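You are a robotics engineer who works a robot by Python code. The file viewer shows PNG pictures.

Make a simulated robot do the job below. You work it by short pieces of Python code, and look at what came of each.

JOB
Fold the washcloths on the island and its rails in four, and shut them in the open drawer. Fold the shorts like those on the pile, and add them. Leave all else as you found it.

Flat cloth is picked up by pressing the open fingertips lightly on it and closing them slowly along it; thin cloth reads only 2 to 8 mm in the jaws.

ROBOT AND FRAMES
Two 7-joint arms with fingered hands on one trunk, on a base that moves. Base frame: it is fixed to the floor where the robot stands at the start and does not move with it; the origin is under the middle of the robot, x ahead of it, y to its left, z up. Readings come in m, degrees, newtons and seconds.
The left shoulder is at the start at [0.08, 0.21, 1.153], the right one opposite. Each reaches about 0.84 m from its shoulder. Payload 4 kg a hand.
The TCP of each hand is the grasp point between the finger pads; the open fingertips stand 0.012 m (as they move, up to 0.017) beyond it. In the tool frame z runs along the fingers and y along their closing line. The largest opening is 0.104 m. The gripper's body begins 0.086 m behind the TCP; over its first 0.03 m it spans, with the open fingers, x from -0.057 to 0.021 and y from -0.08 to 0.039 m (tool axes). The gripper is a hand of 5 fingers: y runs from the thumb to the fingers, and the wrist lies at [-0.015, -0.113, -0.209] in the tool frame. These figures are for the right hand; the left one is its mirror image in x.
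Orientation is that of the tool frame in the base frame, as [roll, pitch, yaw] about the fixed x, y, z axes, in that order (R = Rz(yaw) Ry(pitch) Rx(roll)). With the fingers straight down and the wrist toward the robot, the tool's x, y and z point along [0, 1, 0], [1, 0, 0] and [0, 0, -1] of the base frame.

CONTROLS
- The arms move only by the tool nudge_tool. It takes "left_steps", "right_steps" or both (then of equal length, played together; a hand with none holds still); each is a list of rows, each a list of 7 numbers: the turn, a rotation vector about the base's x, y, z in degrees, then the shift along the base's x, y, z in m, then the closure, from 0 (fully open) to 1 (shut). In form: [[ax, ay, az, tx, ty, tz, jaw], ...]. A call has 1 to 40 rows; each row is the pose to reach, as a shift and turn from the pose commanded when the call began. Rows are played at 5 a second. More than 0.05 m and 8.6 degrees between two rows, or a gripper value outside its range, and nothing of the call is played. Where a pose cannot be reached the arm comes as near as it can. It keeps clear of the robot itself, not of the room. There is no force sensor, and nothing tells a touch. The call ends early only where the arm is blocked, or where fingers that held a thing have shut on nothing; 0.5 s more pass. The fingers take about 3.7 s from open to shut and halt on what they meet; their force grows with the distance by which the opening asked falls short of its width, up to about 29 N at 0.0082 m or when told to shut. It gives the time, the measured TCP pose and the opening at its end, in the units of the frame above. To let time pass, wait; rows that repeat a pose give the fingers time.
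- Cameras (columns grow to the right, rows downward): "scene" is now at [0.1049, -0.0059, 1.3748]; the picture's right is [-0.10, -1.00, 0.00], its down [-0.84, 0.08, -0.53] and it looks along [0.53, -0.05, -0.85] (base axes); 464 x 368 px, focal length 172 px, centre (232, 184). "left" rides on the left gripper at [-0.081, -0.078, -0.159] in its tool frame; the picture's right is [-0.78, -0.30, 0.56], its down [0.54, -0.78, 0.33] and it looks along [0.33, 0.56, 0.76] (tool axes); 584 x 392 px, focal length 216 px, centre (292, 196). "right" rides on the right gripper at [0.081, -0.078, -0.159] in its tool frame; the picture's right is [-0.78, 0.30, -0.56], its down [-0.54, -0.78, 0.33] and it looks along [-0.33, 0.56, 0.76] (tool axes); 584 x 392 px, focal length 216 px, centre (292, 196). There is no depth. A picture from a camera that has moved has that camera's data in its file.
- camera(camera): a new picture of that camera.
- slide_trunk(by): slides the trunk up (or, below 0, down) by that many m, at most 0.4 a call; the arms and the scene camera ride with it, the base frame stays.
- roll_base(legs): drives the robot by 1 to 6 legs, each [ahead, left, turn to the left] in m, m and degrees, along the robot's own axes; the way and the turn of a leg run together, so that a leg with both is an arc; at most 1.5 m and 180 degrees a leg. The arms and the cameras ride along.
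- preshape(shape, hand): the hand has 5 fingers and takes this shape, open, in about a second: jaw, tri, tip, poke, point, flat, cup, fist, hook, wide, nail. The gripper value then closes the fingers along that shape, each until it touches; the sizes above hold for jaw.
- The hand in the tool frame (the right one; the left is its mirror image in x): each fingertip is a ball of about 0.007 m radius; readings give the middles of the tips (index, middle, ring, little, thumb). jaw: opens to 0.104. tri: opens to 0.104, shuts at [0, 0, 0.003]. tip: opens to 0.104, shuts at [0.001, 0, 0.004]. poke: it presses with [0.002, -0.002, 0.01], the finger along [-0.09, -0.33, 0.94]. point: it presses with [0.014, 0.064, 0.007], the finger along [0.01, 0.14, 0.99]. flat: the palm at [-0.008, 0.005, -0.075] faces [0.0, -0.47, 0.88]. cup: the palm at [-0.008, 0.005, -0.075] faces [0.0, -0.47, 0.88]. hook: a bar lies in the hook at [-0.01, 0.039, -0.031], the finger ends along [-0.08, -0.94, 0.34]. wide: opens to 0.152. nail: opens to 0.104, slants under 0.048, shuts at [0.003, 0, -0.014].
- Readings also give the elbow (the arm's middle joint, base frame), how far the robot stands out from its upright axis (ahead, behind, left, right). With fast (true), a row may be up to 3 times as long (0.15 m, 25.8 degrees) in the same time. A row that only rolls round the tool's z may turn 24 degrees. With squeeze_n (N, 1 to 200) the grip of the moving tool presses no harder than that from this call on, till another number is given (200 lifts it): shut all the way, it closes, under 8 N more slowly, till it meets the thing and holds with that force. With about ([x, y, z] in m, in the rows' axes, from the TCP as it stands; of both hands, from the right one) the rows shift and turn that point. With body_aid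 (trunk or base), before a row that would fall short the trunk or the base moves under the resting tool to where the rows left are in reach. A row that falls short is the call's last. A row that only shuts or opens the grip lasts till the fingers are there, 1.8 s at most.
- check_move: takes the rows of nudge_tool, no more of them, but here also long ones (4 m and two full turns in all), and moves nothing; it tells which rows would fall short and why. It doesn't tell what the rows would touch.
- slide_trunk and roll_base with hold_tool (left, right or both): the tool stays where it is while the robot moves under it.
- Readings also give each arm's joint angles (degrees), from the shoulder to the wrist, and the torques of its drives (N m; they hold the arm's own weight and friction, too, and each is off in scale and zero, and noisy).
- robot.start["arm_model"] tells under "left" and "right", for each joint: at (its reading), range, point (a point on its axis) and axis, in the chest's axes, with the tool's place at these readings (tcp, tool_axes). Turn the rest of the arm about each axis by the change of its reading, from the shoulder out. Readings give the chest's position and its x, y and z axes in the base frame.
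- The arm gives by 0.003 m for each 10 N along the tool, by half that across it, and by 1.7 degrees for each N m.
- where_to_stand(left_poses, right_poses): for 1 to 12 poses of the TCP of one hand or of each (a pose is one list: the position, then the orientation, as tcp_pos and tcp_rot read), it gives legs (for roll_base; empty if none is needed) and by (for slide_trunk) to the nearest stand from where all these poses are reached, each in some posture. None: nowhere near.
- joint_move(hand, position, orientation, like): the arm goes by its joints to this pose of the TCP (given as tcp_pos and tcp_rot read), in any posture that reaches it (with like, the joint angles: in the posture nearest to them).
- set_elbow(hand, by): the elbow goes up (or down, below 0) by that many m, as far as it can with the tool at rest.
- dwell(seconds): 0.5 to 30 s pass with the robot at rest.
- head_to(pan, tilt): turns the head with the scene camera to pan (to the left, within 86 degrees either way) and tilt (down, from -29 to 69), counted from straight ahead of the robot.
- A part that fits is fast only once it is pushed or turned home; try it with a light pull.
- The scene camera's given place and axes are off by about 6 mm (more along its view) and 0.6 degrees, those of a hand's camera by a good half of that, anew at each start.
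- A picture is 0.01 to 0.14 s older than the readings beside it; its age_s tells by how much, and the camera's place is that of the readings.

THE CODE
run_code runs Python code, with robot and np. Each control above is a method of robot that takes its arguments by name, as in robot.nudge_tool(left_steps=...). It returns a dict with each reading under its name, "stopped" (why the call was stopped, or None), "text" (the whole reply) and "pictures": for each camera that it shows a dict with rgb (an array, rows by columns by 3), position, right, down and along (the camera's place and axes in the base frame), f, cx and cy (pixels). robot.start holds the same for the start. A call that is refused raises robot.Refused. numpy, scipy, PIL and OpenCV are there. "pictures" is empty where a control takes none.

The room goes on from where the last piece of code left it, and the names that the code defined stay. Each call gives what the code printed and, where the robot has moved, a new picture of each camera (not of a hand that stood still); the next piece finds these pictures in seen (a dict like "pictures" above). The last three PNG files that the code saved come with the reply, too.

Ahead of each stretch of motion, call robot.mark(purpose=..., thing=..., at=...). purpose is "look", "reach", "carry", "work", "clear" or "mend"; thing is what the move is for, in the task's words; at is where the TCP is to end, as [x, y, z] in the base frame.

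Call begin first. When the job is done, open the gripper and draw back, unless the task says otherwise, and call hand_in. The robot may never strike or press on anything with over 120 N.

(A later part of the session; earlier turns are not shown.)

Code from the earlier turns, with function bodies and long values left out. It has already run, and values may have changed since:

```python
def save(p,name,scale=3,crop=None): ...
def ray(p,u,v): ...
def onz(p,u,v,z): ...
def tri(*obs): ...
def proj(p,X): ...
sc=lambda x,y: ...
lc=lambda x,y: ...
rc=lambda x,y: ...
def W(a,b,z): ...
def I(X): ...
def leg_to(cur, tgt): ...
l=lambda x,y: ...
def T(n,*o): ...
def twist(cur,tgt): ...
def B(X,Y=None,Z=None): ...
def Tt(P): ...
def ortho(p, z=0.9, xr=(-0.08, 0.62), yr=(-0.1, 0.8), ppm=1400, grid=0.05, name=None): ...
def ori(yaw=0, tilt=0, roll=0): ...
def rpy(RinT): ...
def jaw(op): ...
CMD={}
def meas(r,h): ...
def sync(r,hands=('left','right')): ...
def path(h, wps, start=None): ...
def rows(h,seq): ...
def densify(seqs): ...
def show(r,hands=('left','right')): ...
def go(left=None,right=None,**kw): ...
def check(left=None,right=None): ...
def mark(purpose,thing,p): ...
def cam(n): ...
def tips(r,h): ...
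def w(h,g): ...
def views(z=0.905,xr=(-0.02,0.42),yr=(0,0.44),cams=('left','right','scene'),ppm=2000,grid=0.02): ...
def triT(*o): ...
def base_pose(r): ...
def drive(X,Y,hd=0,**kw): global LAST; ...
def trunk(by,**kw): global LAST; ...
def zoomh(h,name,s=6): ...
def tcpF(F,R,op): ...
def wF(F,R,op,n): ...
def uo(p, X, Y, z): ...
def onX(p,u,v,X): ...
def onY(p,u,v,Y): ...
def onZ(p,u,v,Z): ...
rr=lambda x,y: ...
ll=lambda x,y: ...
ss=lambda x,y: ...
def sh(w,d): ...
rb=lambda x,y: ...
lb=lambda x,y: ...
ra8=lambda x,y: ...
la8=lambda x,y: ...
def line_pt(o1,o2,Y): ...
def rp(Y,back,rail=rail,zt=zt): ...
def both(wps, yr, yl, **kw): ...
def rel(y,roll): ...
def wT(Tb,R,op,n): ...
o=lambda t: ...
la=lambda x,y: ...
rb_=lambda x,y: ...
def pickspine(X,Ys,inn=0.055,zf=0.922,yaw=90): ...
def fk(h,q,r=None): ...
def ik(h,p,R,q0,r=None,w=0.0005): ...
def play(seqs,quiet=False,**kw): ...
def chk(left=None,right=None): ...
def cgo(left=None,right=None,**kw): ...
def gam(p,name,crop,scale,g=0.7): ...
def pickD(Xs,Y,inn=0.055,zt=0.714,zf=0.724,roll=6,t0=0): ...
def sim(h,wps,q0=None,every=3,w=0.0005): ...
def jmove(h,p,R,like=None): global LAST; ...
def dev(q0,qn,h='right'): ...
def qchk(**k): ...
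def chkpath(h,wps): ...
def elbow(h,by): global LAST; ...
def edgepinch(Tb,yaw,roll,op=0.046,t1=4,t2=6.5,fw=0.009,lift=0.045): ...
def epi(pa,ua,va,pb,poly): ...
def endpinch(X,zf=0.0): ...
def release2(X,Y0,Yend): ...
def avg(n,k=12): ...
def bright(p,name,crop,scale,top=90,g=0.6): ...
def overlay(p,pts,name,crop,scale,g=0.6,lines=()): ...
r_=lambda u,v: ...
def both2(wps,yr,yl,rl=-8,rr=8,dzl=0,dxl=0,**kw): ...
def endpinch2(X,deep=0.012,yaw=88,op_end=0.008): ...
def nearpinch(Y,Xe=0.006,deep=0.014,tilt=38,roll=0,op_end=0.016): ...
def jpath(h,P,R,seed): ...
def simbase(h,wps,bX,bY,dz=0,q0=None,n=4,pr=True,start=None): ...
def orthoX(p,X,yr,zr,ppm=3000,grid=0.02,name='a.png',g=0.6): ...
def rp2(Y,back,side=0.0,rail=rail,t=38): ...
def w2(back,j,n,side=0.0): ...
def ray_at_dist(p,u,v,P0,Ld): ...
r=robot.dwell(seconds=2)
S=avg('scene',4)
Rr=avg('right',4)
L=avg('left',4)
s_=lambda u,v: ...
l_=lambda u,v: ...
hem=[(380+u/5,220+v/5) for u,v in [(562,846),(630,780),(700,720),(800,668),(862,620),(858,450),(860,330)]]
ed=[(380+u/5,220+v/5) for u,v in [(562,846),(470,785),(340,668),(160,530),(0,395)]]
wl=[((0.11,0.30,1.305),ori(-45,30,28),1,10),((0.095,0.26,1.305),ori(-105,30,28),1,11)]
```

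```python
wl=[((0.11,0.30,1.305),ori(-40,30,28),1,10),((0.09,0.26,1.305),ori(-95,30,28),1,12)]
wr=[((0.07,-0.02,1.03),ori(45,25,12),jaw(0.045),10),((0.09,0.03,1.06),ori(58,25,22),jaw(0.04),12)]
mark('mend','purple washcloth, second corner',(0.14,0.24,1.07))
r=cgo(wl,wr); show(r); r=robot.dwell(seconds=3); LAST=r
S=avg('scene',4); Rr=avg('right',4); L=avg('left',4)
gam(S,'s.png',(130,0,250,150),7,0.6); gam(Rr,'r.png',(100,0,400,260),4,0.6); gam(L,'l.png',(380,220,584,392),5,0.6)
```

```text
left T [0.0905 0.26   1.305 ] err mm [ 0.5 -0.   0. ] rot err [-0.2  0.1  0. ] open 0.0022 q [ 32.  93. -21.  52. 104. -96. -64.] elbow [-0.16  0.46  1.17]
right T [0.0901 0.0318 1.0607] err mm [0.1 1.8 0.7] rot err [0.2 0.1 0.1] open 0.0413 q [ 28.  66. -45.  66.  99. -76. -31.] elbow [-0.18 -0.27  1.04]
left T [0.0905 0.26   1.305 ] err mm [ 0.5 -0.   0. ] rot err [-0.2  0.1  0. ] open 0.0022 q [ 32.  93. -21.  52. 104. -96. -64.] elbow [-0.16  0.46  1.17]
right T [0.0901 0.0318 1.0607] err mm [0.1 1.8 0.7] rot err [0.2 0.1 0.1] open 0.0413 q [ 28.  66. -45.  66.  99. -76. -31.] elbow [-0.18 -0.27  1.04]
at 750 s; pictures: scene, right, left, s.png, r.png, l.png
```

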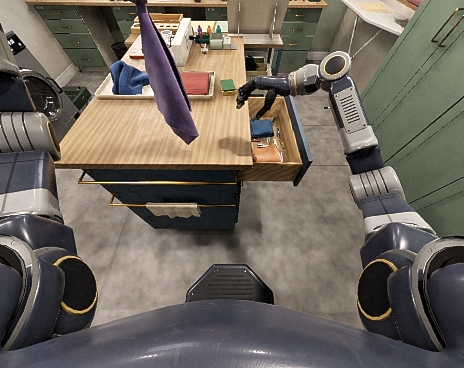

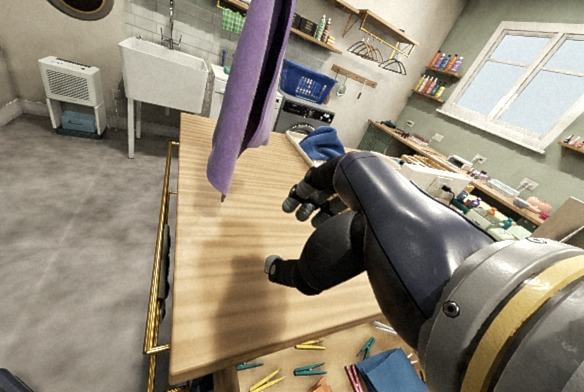

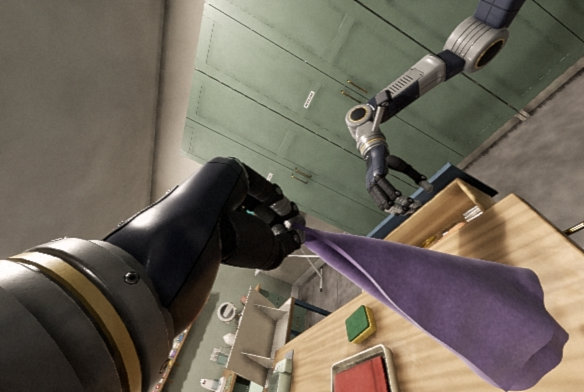

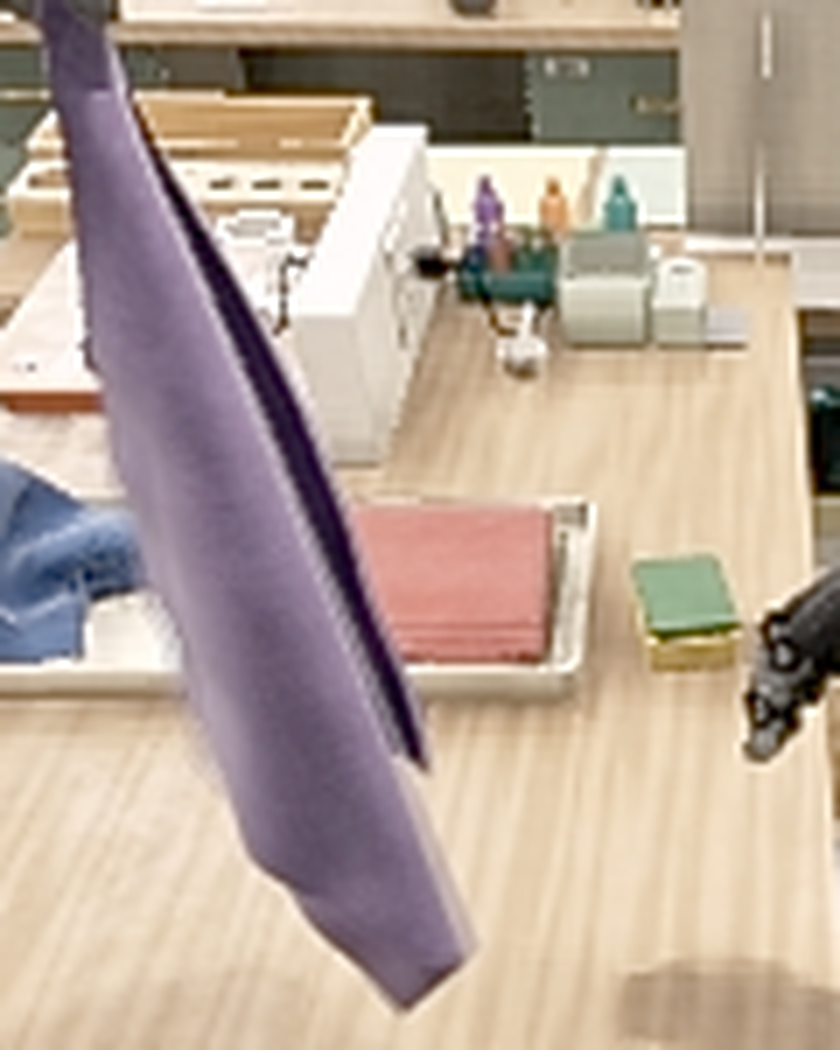

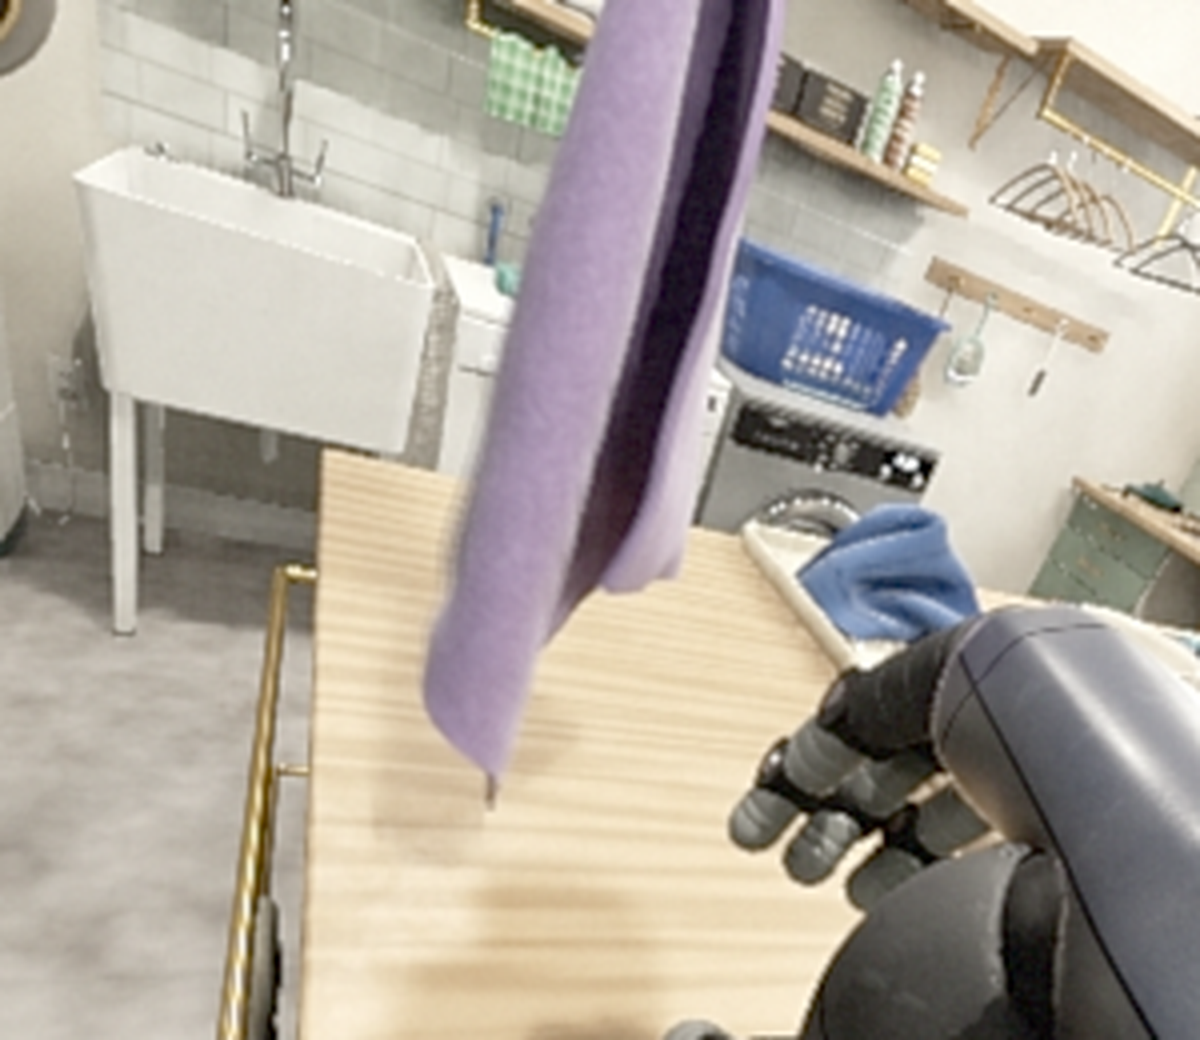

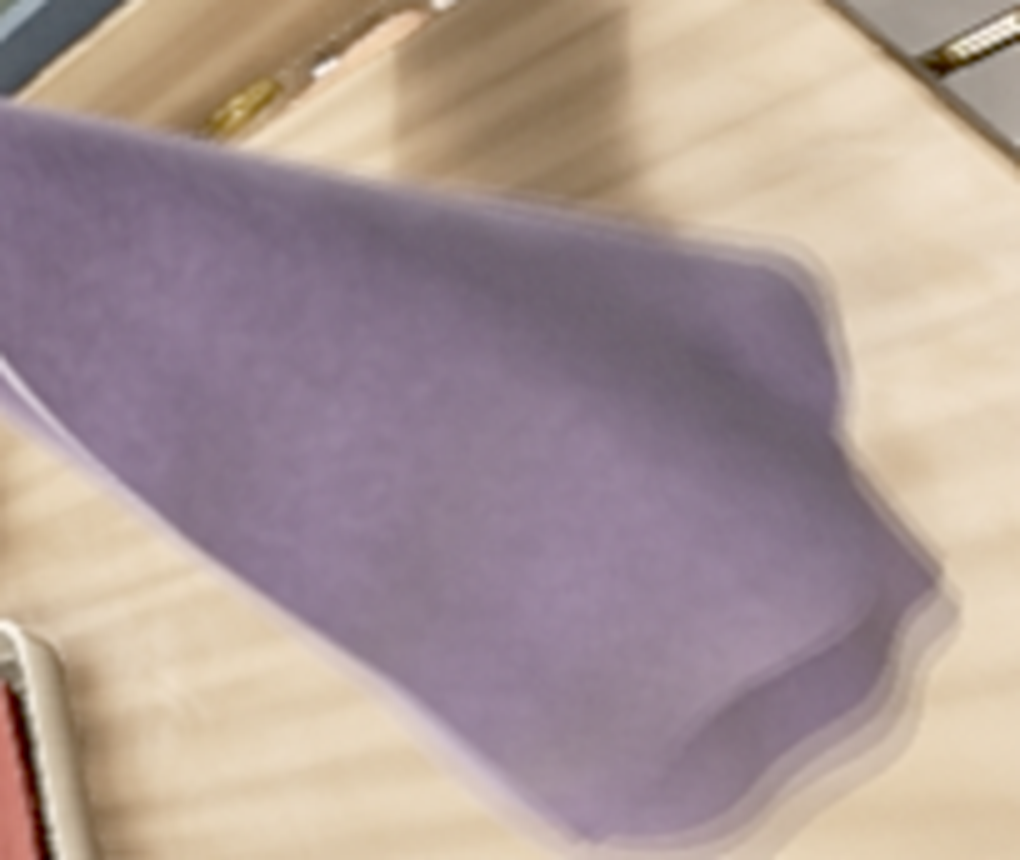

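```python
S=avg('scene',10); Rr=avg('right',10); L=avg('left',10)
gam(S,'s.png',(160,60,210,150),12,0.5); gam(Rr,'r.png',(210,60,300,210),8,0.5); gam(L,'l.png',(440,300,584,392),7,0.5)
```

```text
at 763 s; pictures: s.png, r.png, l.png
```

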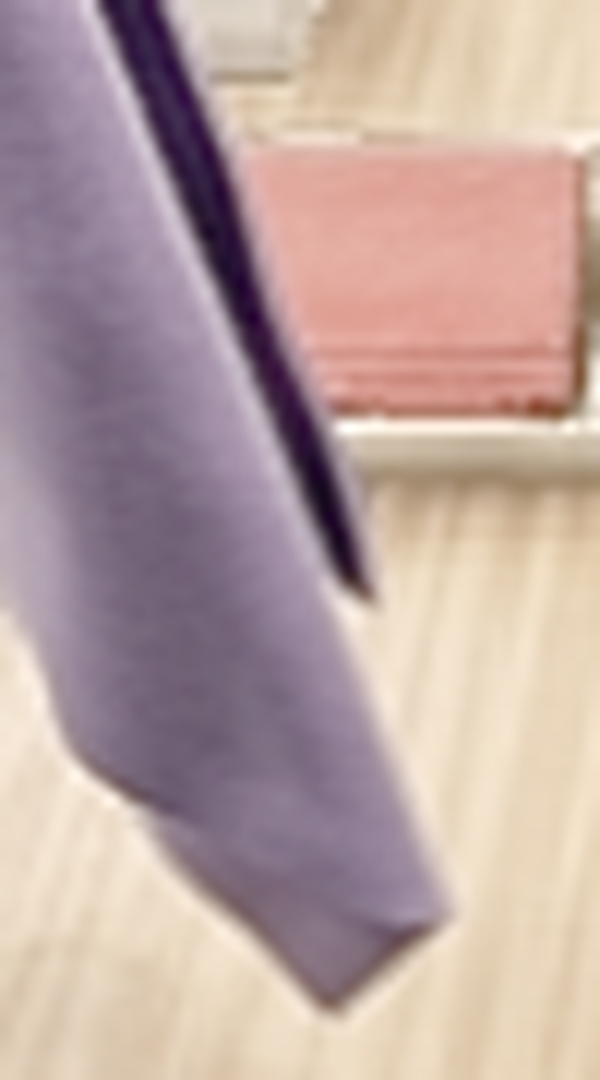

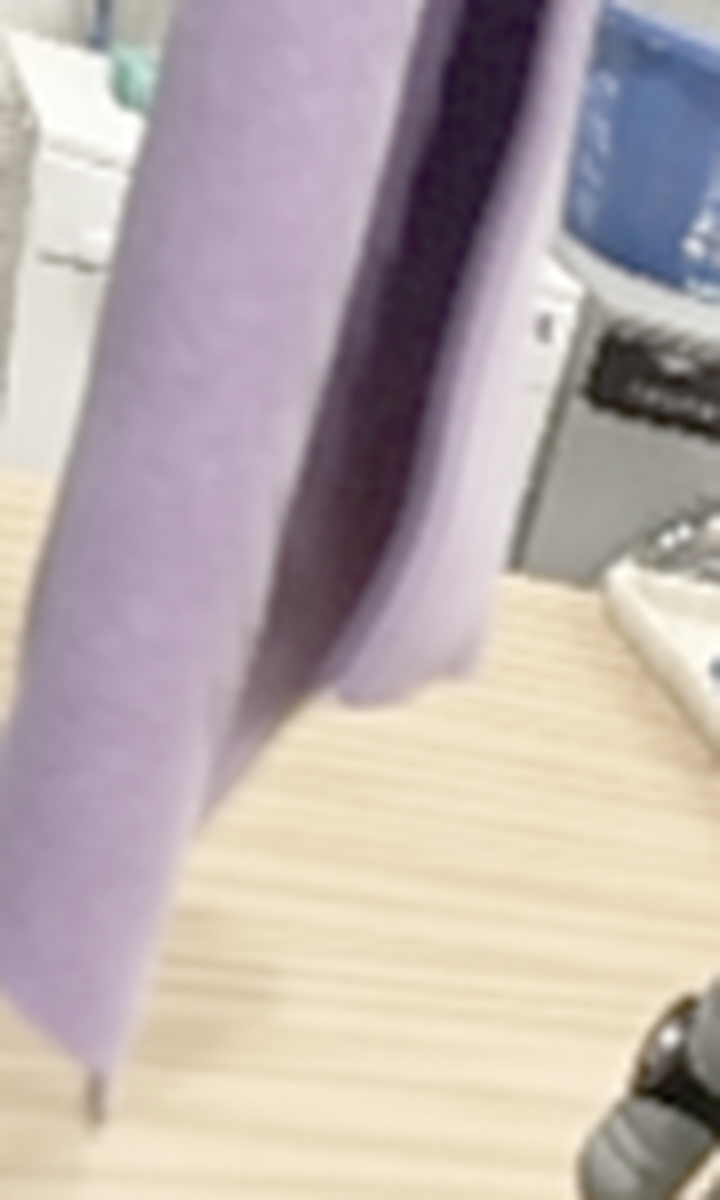

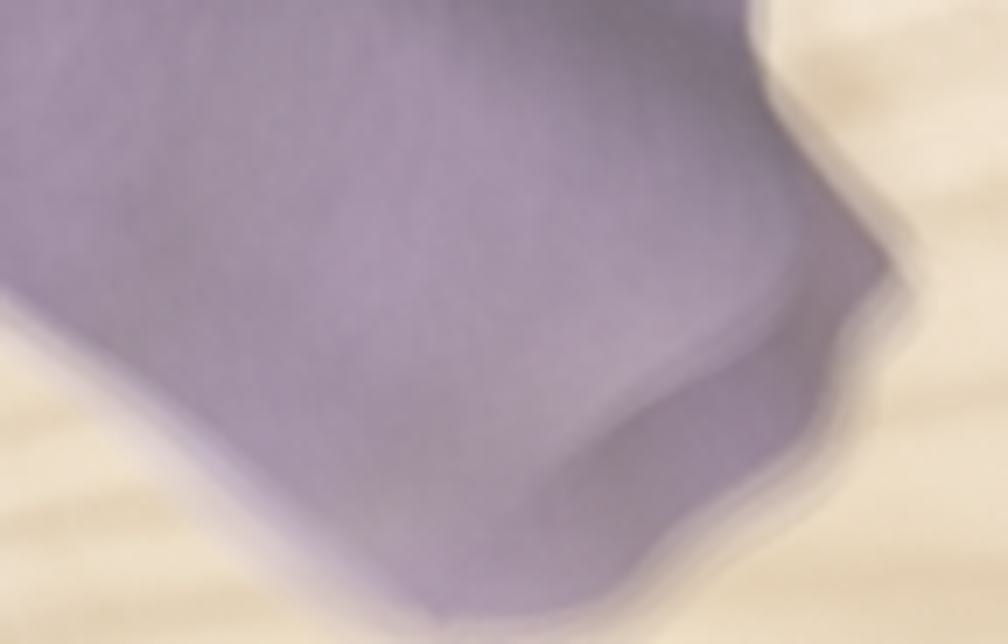

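```python
s_=lambda u,v:(S,160+u/12,60+v/12); r_=lambda u,v:(Rr,210+u/8,60+v/8)
print('b',triT(s_(372,603),r_(335,697)))
ed=[r_(u,v)[1:] for u,v in [(335,697),(390,590),(425,470),(455,330),(500,200),(545,20)]]
for u,v in [(352,510),(310,380),(250,200),(185,30)]: print('edge',epi(*s_(u,v),Rr,ed))
hem=[r_(u,v)[1:] for u,v in [(335,697),(370,707),(420,690),(478,672)]]
for u,v in [(350,590),(332,575)]: print('hem',epi(*s_(u,v),Rr,hem))
print('crease bottom',triT(s_(452,915),r_(0,975)),'c',triT(s_(333,1015),r_(97,1130)))
bu=[r_(u,v)[1:] for u,v in [(110,1080),(200,800),(270,580),(350,300),(425,20)]]
for u,v in [(380,720),(320,560),(250,380)]: print('bulge',epi(*s_(u,v),Rr,bu))
print(r['left_opening'], robot.dwell(seconds=0.5)['left_opening'])
```

```text
b (array([0.095, 0.21 , 1.06 ]), [0.0012, 0.0012])
edge (array([0.1  , 0.211, 1.085]), 0.0001)
edge (array([0.101, 0.215, 1.118]), 0.0)
edge (array([0.104, 0.22 , 1.157]), 0.0001)
edge (array([0.109, 0.228, 1.18 ]), 0.0074)
hem (array([0.108, 0.219, 1.057]), 0.0)
hem (array([0.114, 0.225, 1.057]), 0.0)
crease bottom (array([0.042, 0.193, 1.003]), [0.0007, 0.0007]) c (array([0.077, 0.246, 0.928]), [0.002, 0.002])
bulge (array([0.075, 0.21 , 1.041]), 0.0001)
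bulge (array([0.08 , 0.217, 1.084]), 0.0001)
bulge (array([0.085, 0.224, 1.127]), 0.0003)
0.0 0.0
at 766 s; pictures: scene
```

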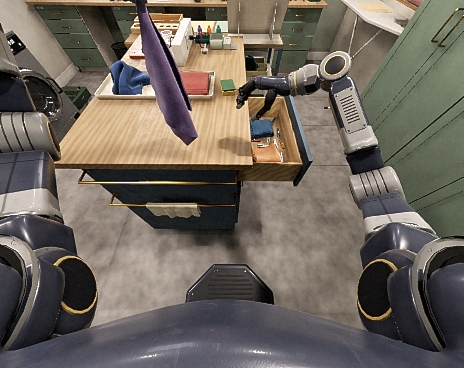

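```python
Rd=ori(-14,0,72); yd=Rd.apply([0,1,0]); zd=Rd.apply([0,0,1])
Th=np.array([0.090,0.232,1.078])
w1=wT(Th,Rd,0.04,4); P1=w1[0]
wps=[((0.10,0.10,1.085),ori(22,12,48),jaw(0.04),7),(P1-0.05*zd,Rd,jaw(0.04),7)]
r=cgo(None,wps); show(r)
Rr2=cam('right'); S2=cam('scene')
overlay(Rr2,[(0.095,0.21,1.06),(0.1,0.211,1.085),(0.101,0.215,1.118),(0.114,0.225,1.057),(0.08,0.217,1.084),Th,Th-0.02*zd],'r.png',(150,140,350,330),5.5)
```

```text
right T [0.1039 0.1784 1.0947] err mm [-0.1  1.8  0.3] rot err [-0.2 -0.3 -0.3] open 0.0413 q [ 12.  49. -49.  94.  24. -49.  94.] elbow [-0.2  -0.19  0.97]
left T [0.0904 0.2608 1.305 ] err mm [0.4 0.8 0. ] rot err [-0.1  0.1  0.2] open 0.0 q [ 32.  93. -21.  52. 103. -96. -64.] elbow [-0.16  0.46  1.18]
right T [0.1039 0.1784 1.0947] err mm [-0.1  1.8  0.3] rot err [-0.2 -0.3 -0.3] open 0.0413 q [ 12.  49. -49.  94.  24. -49.  94.] elbow [-0.2  -0.19  0.97]
at 772 s; pictures: scene, right, r.png
```

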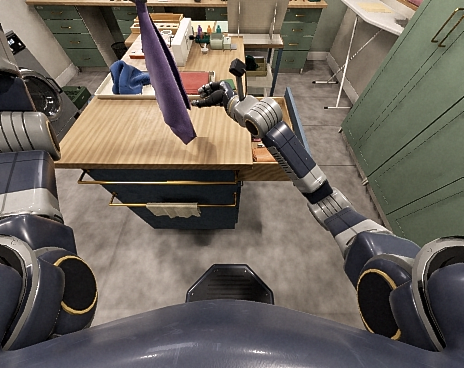

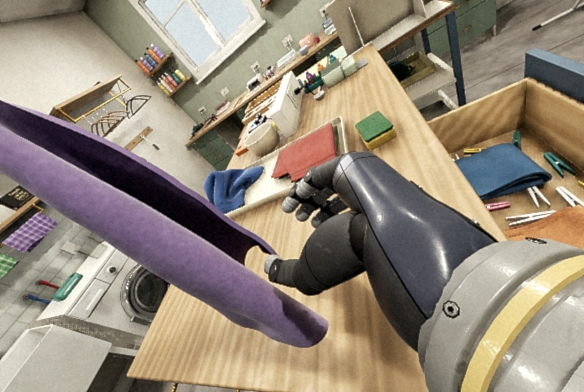

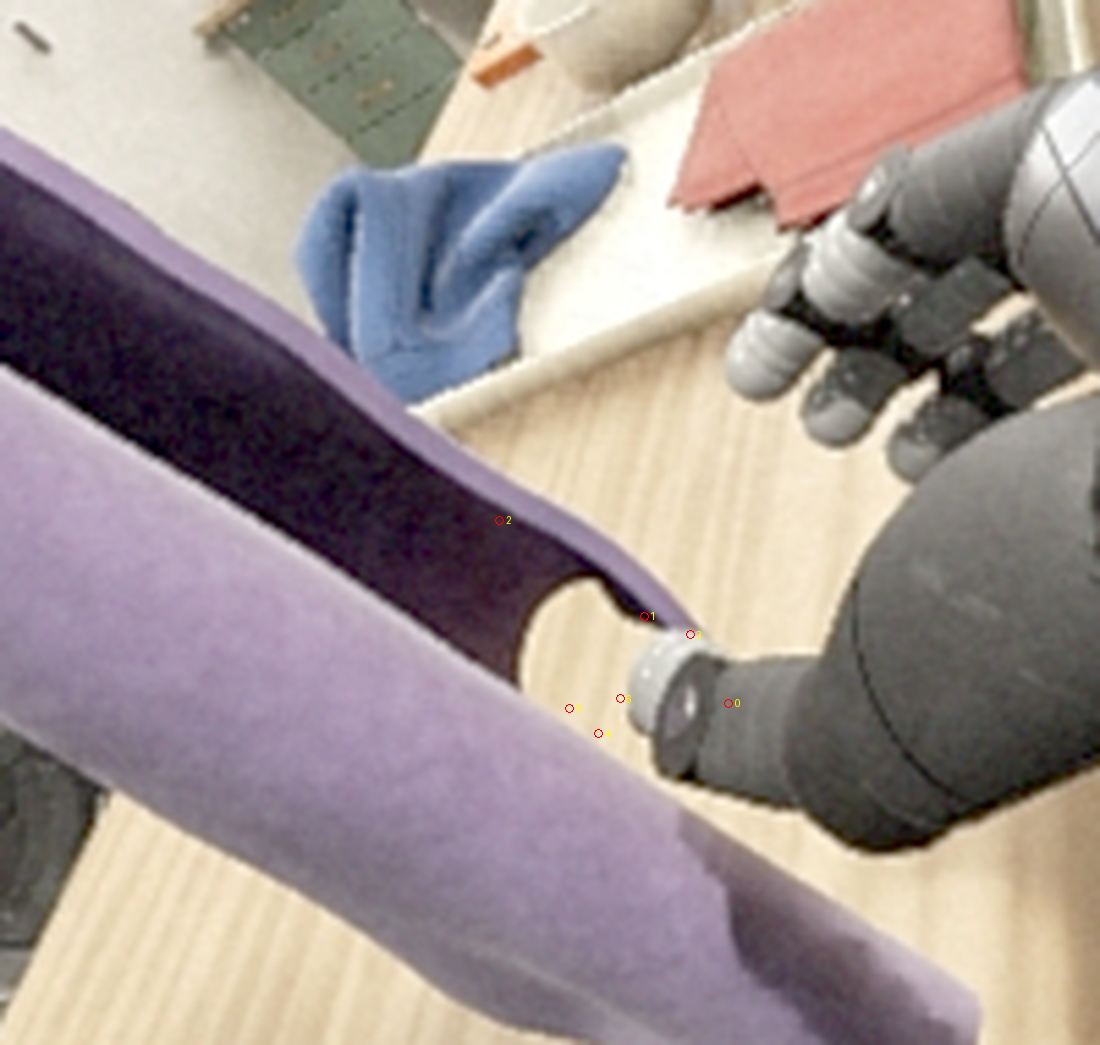

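```python
P2=np.array([0.107,0.227,1.079])
r=go(right=[(P1+0.002*yd,Rd,jaw(0.04),4),(P2+0.001*yd,Rd,jaw(0.012),5),(P2,Rd,1,3),(None,None,1,2)],squeeze_n=12); show(r)
gam(cam('right'),'r.png',(150,100,400,340),4,0.6); gam(cam('scene'),'s.png',(130,30,300,170),6,0.6)
```

```text
right T [0.1065 0.2278 1.079 ] err mm [-0.5  0.8  0. ] rot err [-0.3 -0.3 -0.3] open 0.0043 q [  4.  50. -48.  88.  16. -46. 100.] elbow [-0.19 -0.16  0.97]
left T [0.0901 0.2613 1.3049] err mm [ 0.1  1.3 -0.1] rot err [-0.2  0.1  0.1] open 0.0 q [ 32.  93. -21.  52. 103. -96. -64.] elbow [-0.16  0.46  1.17]
right T [0.1065 0.2278 1.079 ] err mm [-0.5  0.8  0. ] rot err [-0.3 -0.3 -0.3] open 0.0043 q [  4.  50. -48.  88.  16. -46. 100.] elbow [-0.19 -0.16  0.97]
at 777 s; pictures: scene, right, r.png, s.png
```

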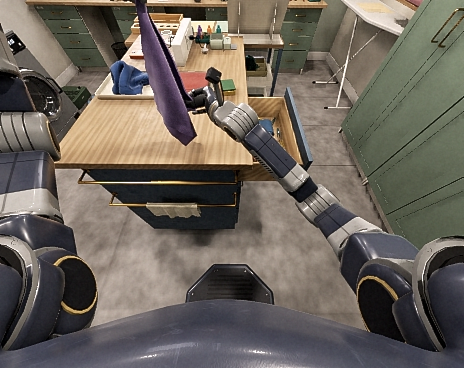

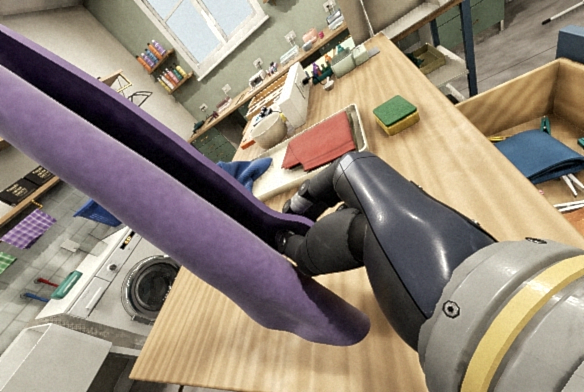

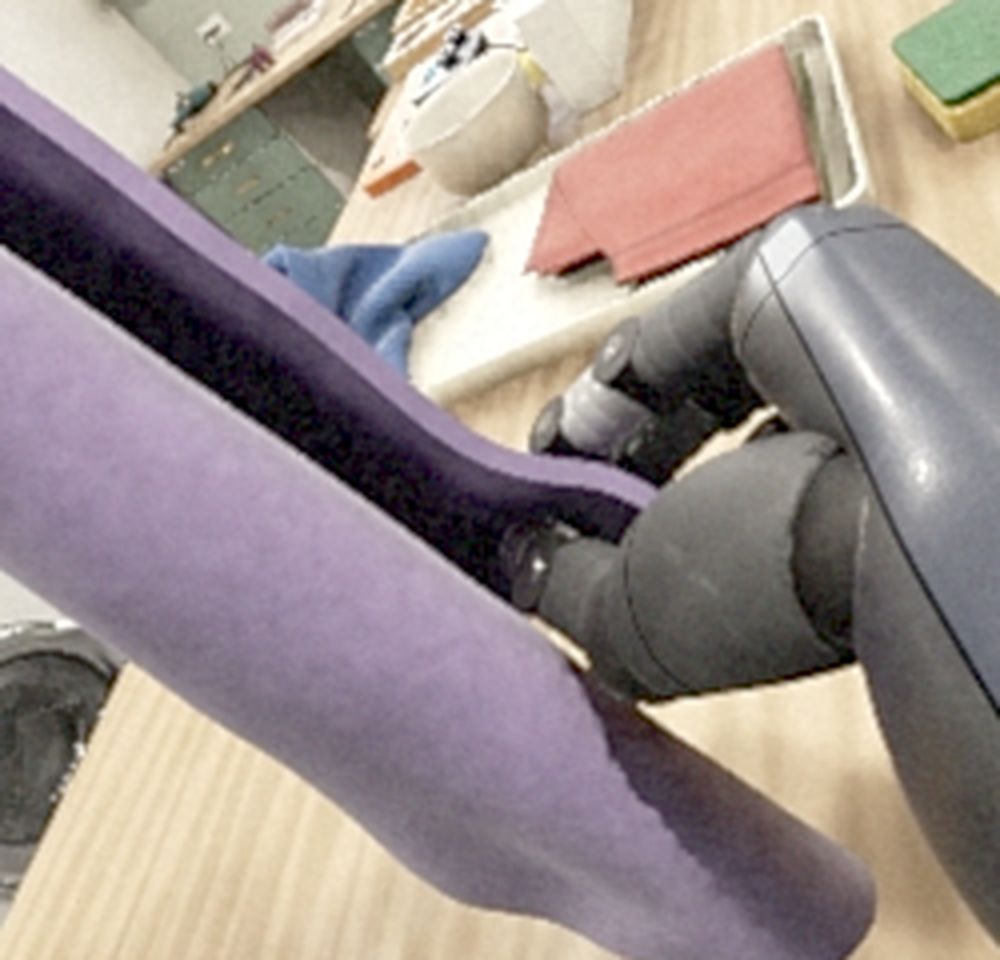

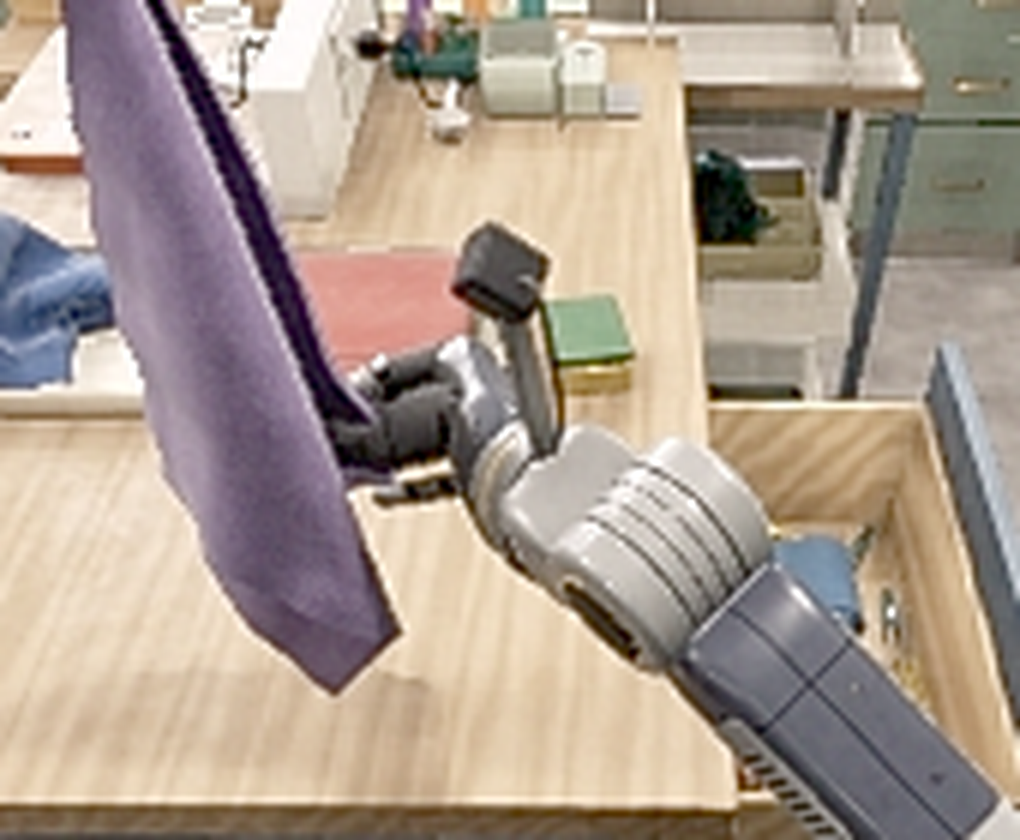

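```python
pl,pr=CMD['left'][0],CMD['right'][0]
m0=(pl+pr)/2; m1=np.array([0.075,0.113,1.19]); v0=pl-pr; a0=np.degrees(np.arctan2(v0[2],v0[1]))
wl=[];wr=[]
for s in (0.25,0.5,0.75,1.0):
    a=np.radians(a0*(1-s)); Ld=0.221
    dx=v0[0]*(1-s); h=np.sqrt(Ld**2-dx**2)
    v=np.array([dx,h*np.cos(a),h*np.sin(a)]); m=m0+(m1-m0)*s
    wl.append((m+v/2,ori(-95,30+25*s,28-5*s),1,5)); wr.append((m-v/2,ori(-14*(1-s),20*s,72-62*s),1,5))
mark('mend','purple washcloth, spread it',wr[-1][0])
r=cgo(wl,wr); show(r)
robot.dwell(seconds=1)
gam(cam('scene'),'s.png',(130,20,330,180),6,0.6); gam(cam('left'),'l.png',(220,120,584,392),3,0.6)
```

```text
left T [0.0755 0.2242 1.1898] err mm [ 0.5  0.7 -0.2] rot err [ 0.  -0.   0.1] open 0.0 q [ 30.  61. -16.  70. 110. -85. -65.] elbow [-0.2   0.42  1.01]
right T [0.075  0.0031 1.1907] err mm [-0.   0.6  0.7] rot err [-0.1  0.1  0.1] open 0.004 q [ 28.  90. -52.  99.  47. -92.  57.] elbow [-0.15 -0.28  1.16]
left T [0.0755 0.2242 1.1898] err mm [ 0.5  0.7 -0.2] rot err [ 0.  -0.   0.1] open 0.0 q [ 30.  61. -16.  70. 110. -85. -65.] elbow [-0.2   0.42  1.01]
right T [0.075  0.0031 1.1907] err mm [-0.   0.6  0.7] rot err [-0.1  0.1  0.1] open 0.004 q [ 28.  90. -52.  99.  47. -92.  57.] elbow [-0.15 -0.28  1.16]
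at 783 s; pictures: scene, right, left, s.png, l.png
```

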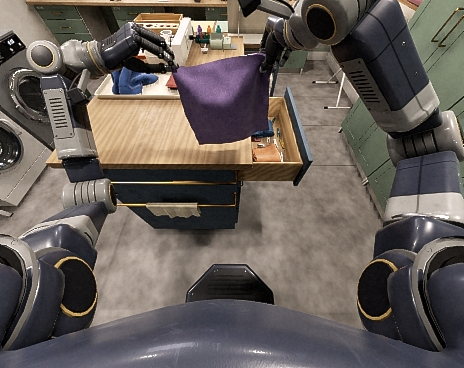

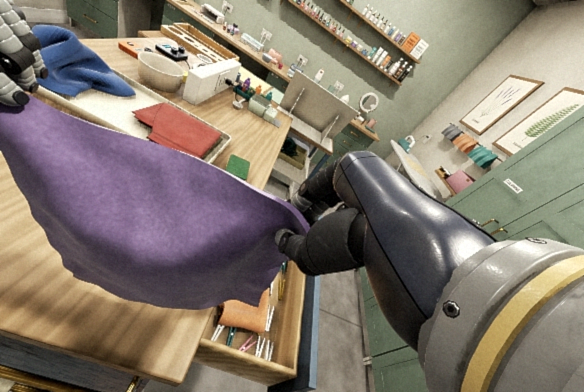

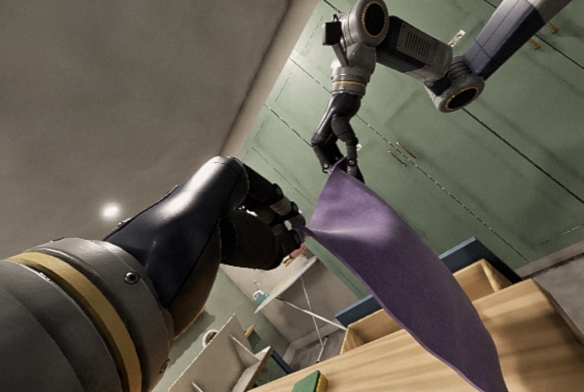

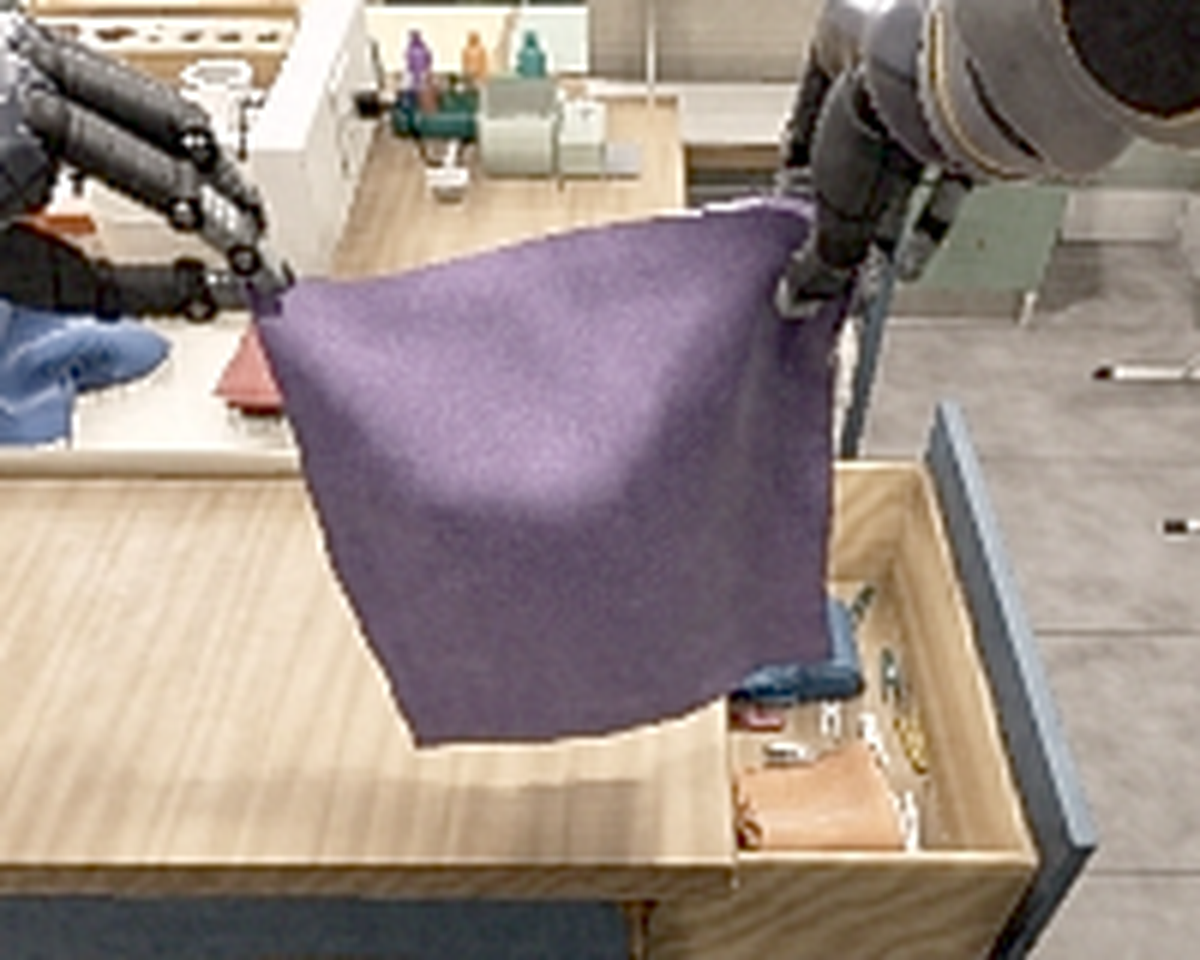

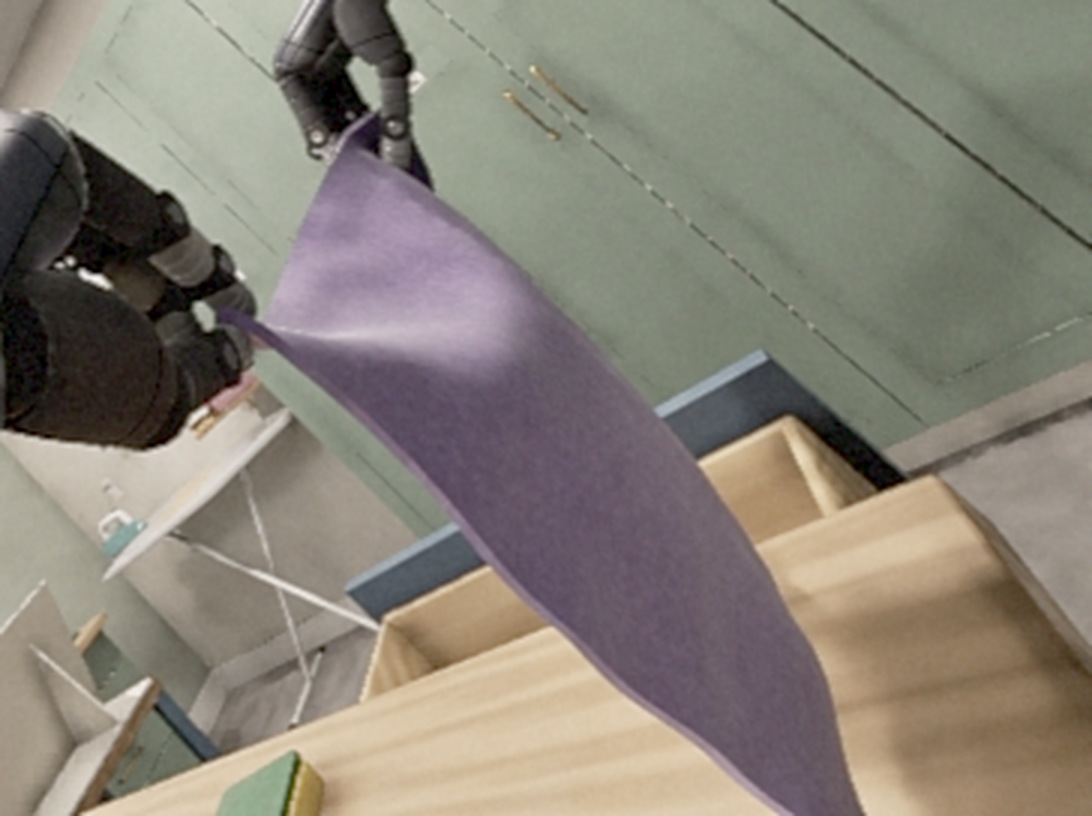

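```python
Ra=ori(-95,45,23)
wl=[((-0.035,0.224,1.17),ori(-95,52,23),1,6),((-0.03,0.224,1.10),ori(-95,50,23),1,4),((0.058,0.224,1.05),Ra,1,5),((0.125,0.224,1.015),Ra,1,5),((0.178,0.224,0.996),Ra,1,5)]
wr=[((-0.035,0.0,1.145),ori(0,20,10),1,6),((-0.03,0.0,1.075),ori(0,16,10),1,4),((0.04,0.0,1.035),ori(0,12,10),1,5),((0.103,0.0,1.008),ori(0,12,10),1,5),((0.153,0.0,0.992),ori(0,14,10),1,5)]
fl=[((0.135,0.224,1.02),ori(-103,30,18),1,4),((0.06,0.225,0.995),ori(-117,15,13),1,5),((-0.005,0.226,0.945),ori(-128,5,10),1,5),((-0.016,0.227,0.922),ori(-130,5,10),1,3)]
sim('left',wl+fl,every=5); print(chk(wl+fl,wr))
```

```text
[-0.03  0.22  1.18] [ 38.  49. -16.  95. 110. -88. -53.] 0.0 elb [-0.25  0.42  0.96] wr [-0.07  0.46  1.21]
[-0.03  0.22  1.1 ] [ 40.  38. -19.  96. 106. -92. -63.] 0.0 elb [-0.28  0.4   0.93] wr [-0.08  0.45  1.14]
[0.06 0.22 1.05] [ 34.  46. -21.  74. 101. -90. -79.] 0.0 elb [-0.24  0.41  0.96] wr [0.01 0.45 1.11]
[0.12 0.22 1.01] [ 27.  55. -21.  51. 102. -89. -92.] 0.0 elb [-0.21  0.4   0.99] wr [0.08 0.45 1.07]
[0.18 0.22 1.  ] [  21.   66.  -20.   25.  103.  -89. -106.] 0.0 elb [-0.16  0.39  1.04] wr [0.13 0.45 1.06]
[0.12 0.22 1.02] [  23.   71.  -29.   37.   96. -101.  -97.] 0.0 elb [-0.16  0.41  1.06] wr [0.13 0.42 1.15]
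[0.05 0.23 0.99] [  26.   66.  -37.   55.   91. -111.  -95.] 0.0 elb [-0.18  0.42  1.04] wr [0.09 0.38 1.16]
[-0.01  0.23  0.94] [  30.   58.  -44.   69.   86. -115.  -97.] 0.0 elb [-0.2   0.42  1.  ] wr [0.05 0.34 1.13]
[-0.02  0.23  0.92] [  30.   56.  -45.   70.   86. -114.  -99.] 0.0 elb [-0.21  0.42  1.  ] wr [0.05 0.34 1.12]
True
at 783 s; pictures: scene
```

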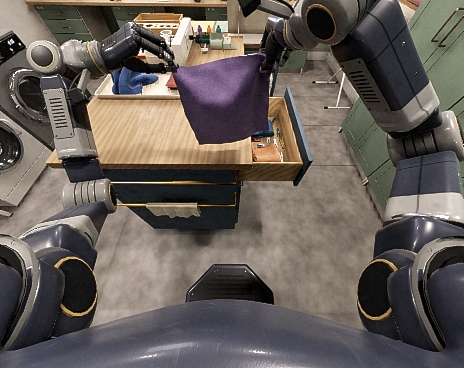

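```python
mark('work','purple washcloth, lay it over the island edge',wr[-1][0])
r=cgo(wl,wr); show(r)
views(0.903,(-0.1,0.25),(-0.08,0.30),ppm=2400)
```

```text
left T [0.1778 0.2242 0.9965] err mm [-0.2  0.2  0.5] rot err [-0.1 -0.2 -0. ] open 0.0 q [  21.   65.  -20.   27.  103.  -89. -105.] elbow [-0.17  0.39  1.03]
right T [0.1523 0.0011 0.9925] err mm [-0.7  1.1  0.5] rot err [-0.1 -0.1  0. ] open 0.004 q [ 30.  74. -75.  87.  37. -65.  59.] elbow [-0.17 -0.29  1.09]
left T [0.1778 0.2242 0.9965] err mm [-0.2  0.2  0.5] rot err [-0.1 -0.2 -0. ] open 0.0 q [  21.   65.  -20.   27.  103.  -89. -105.] elbow [-0.17  0.39  1.03]
right T [0.1523 0.0011 0.9925] err mm [-0.7  1.1  0.5] rot err [-0.1 -0.1  0. ] open 0.004 q [ 30.  74. -75.  87.  37. -65.  59.] elbow [-0.17 -0.29  1.09]
at 789 s; pictures: scene, right, left, a.png, b.png, c.png
```

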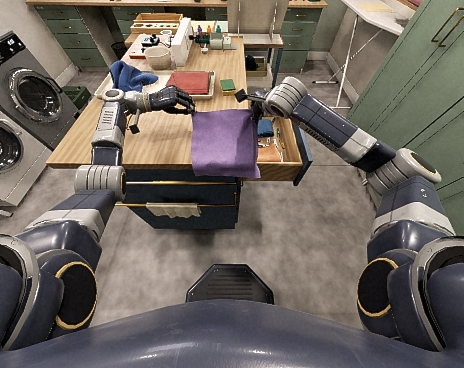

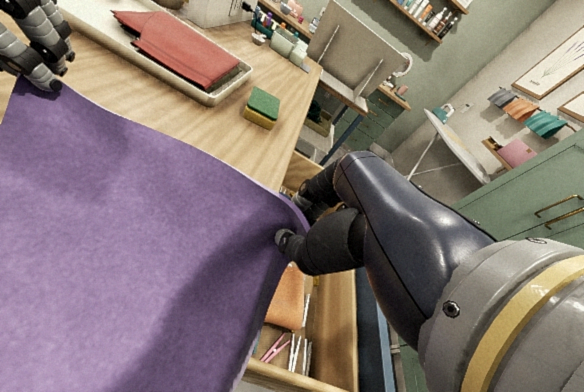

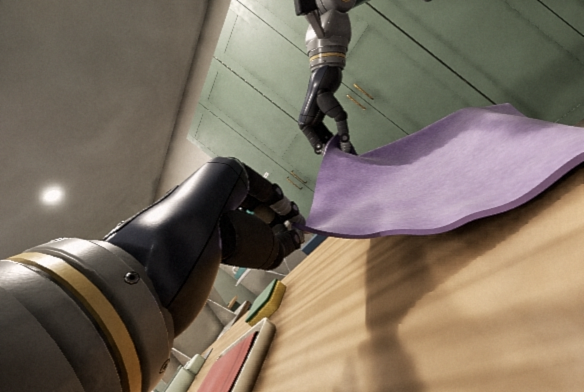

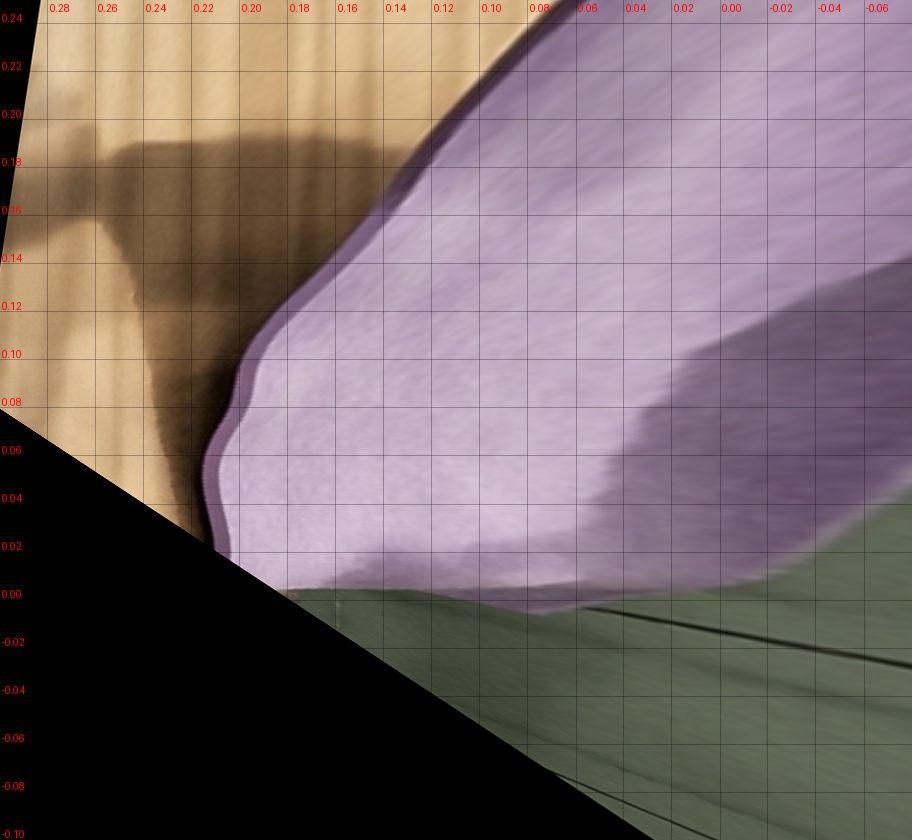

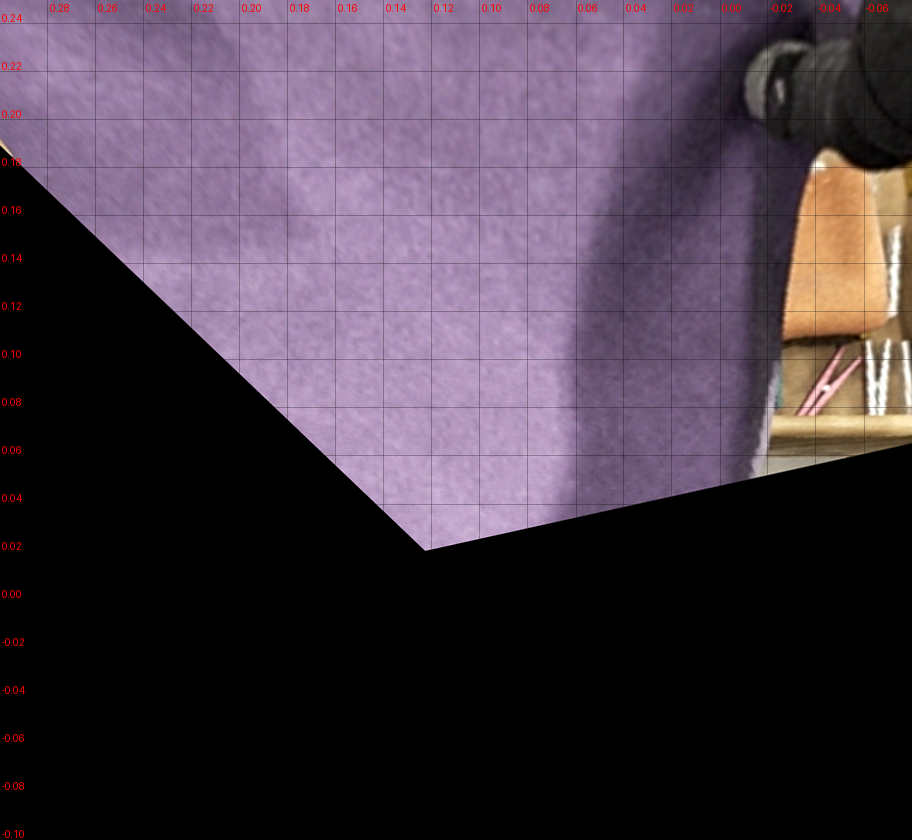

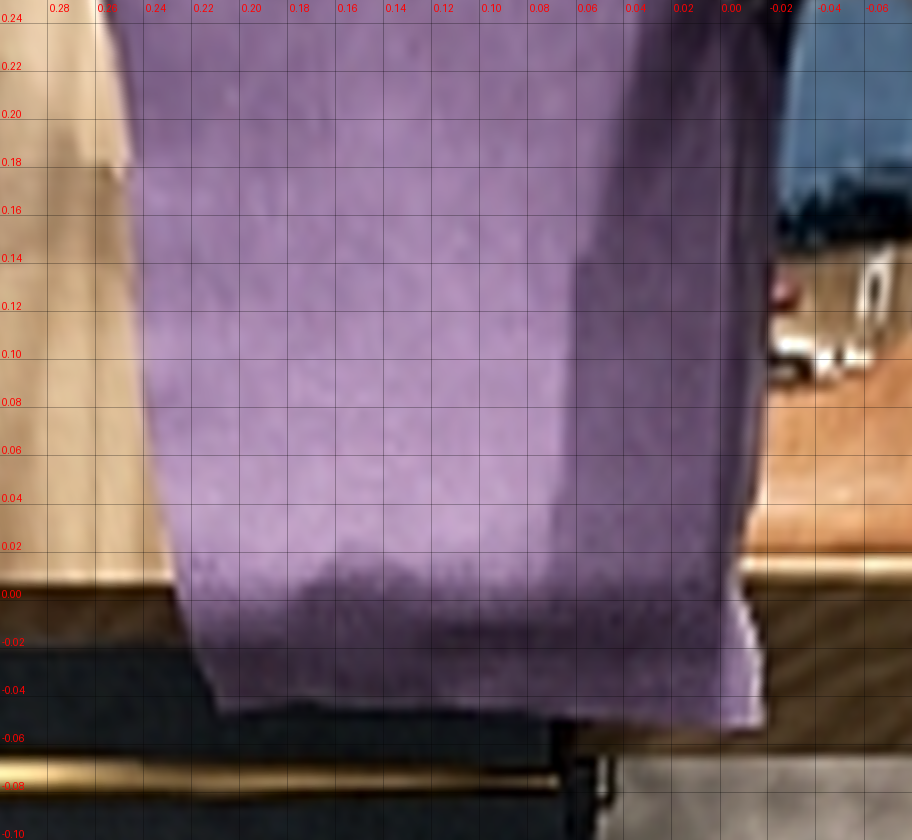

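```python
r=cgo([((0.2,0.232,0.99),ori(-88,45,26),1,5)],[((0.178,0.007,0.985),ori(0,14,10),1,5)]); show(r)
S=avg('scene',4); ortho(S,0.903,(-0.1,0.25),(-0.08,0.30),2400,0.02,'c.png');
```

```text
left T [0.2    0.2324 0.9899] err mm [-0.   0.4 -0.1] rot err [-0.1  0.2 -0. ] open 0.0 q [  22.   60.  -19.   35.  101.  -80. -104.] elbow [-0.18  0.39  1.01]
right T [0.1778 0.0081 0.9854] err mm [-0.2  1.1  0.4] rot err [-0.1 -0.1  0. ] open 0.004 q [ 27.  74. -74.  80.  37. -62.  57.] elbow [-0.16 -0.28  1.09]
left T [0.2    0.2324 0.9899] err mm [-0.   0.4 -0.1] rot err [-0.1  0.2 -0. ] open 0.0 q [  22.   60.  -19.   35.  101.  -80. -104.] elbow [-0.18  0.39  1.01]
right T [0.1778 0.0081 0.9854] err mm [-0.2  1.1  0.4] rot err [-0.1 -0.1  0. ] open 0.004 q [ 27.  74. -74.  80.  37. -62.  57.] elbow [-0.16 -0.28  1.09]
at 791 s; pictures: scene, right, left, c.png
```

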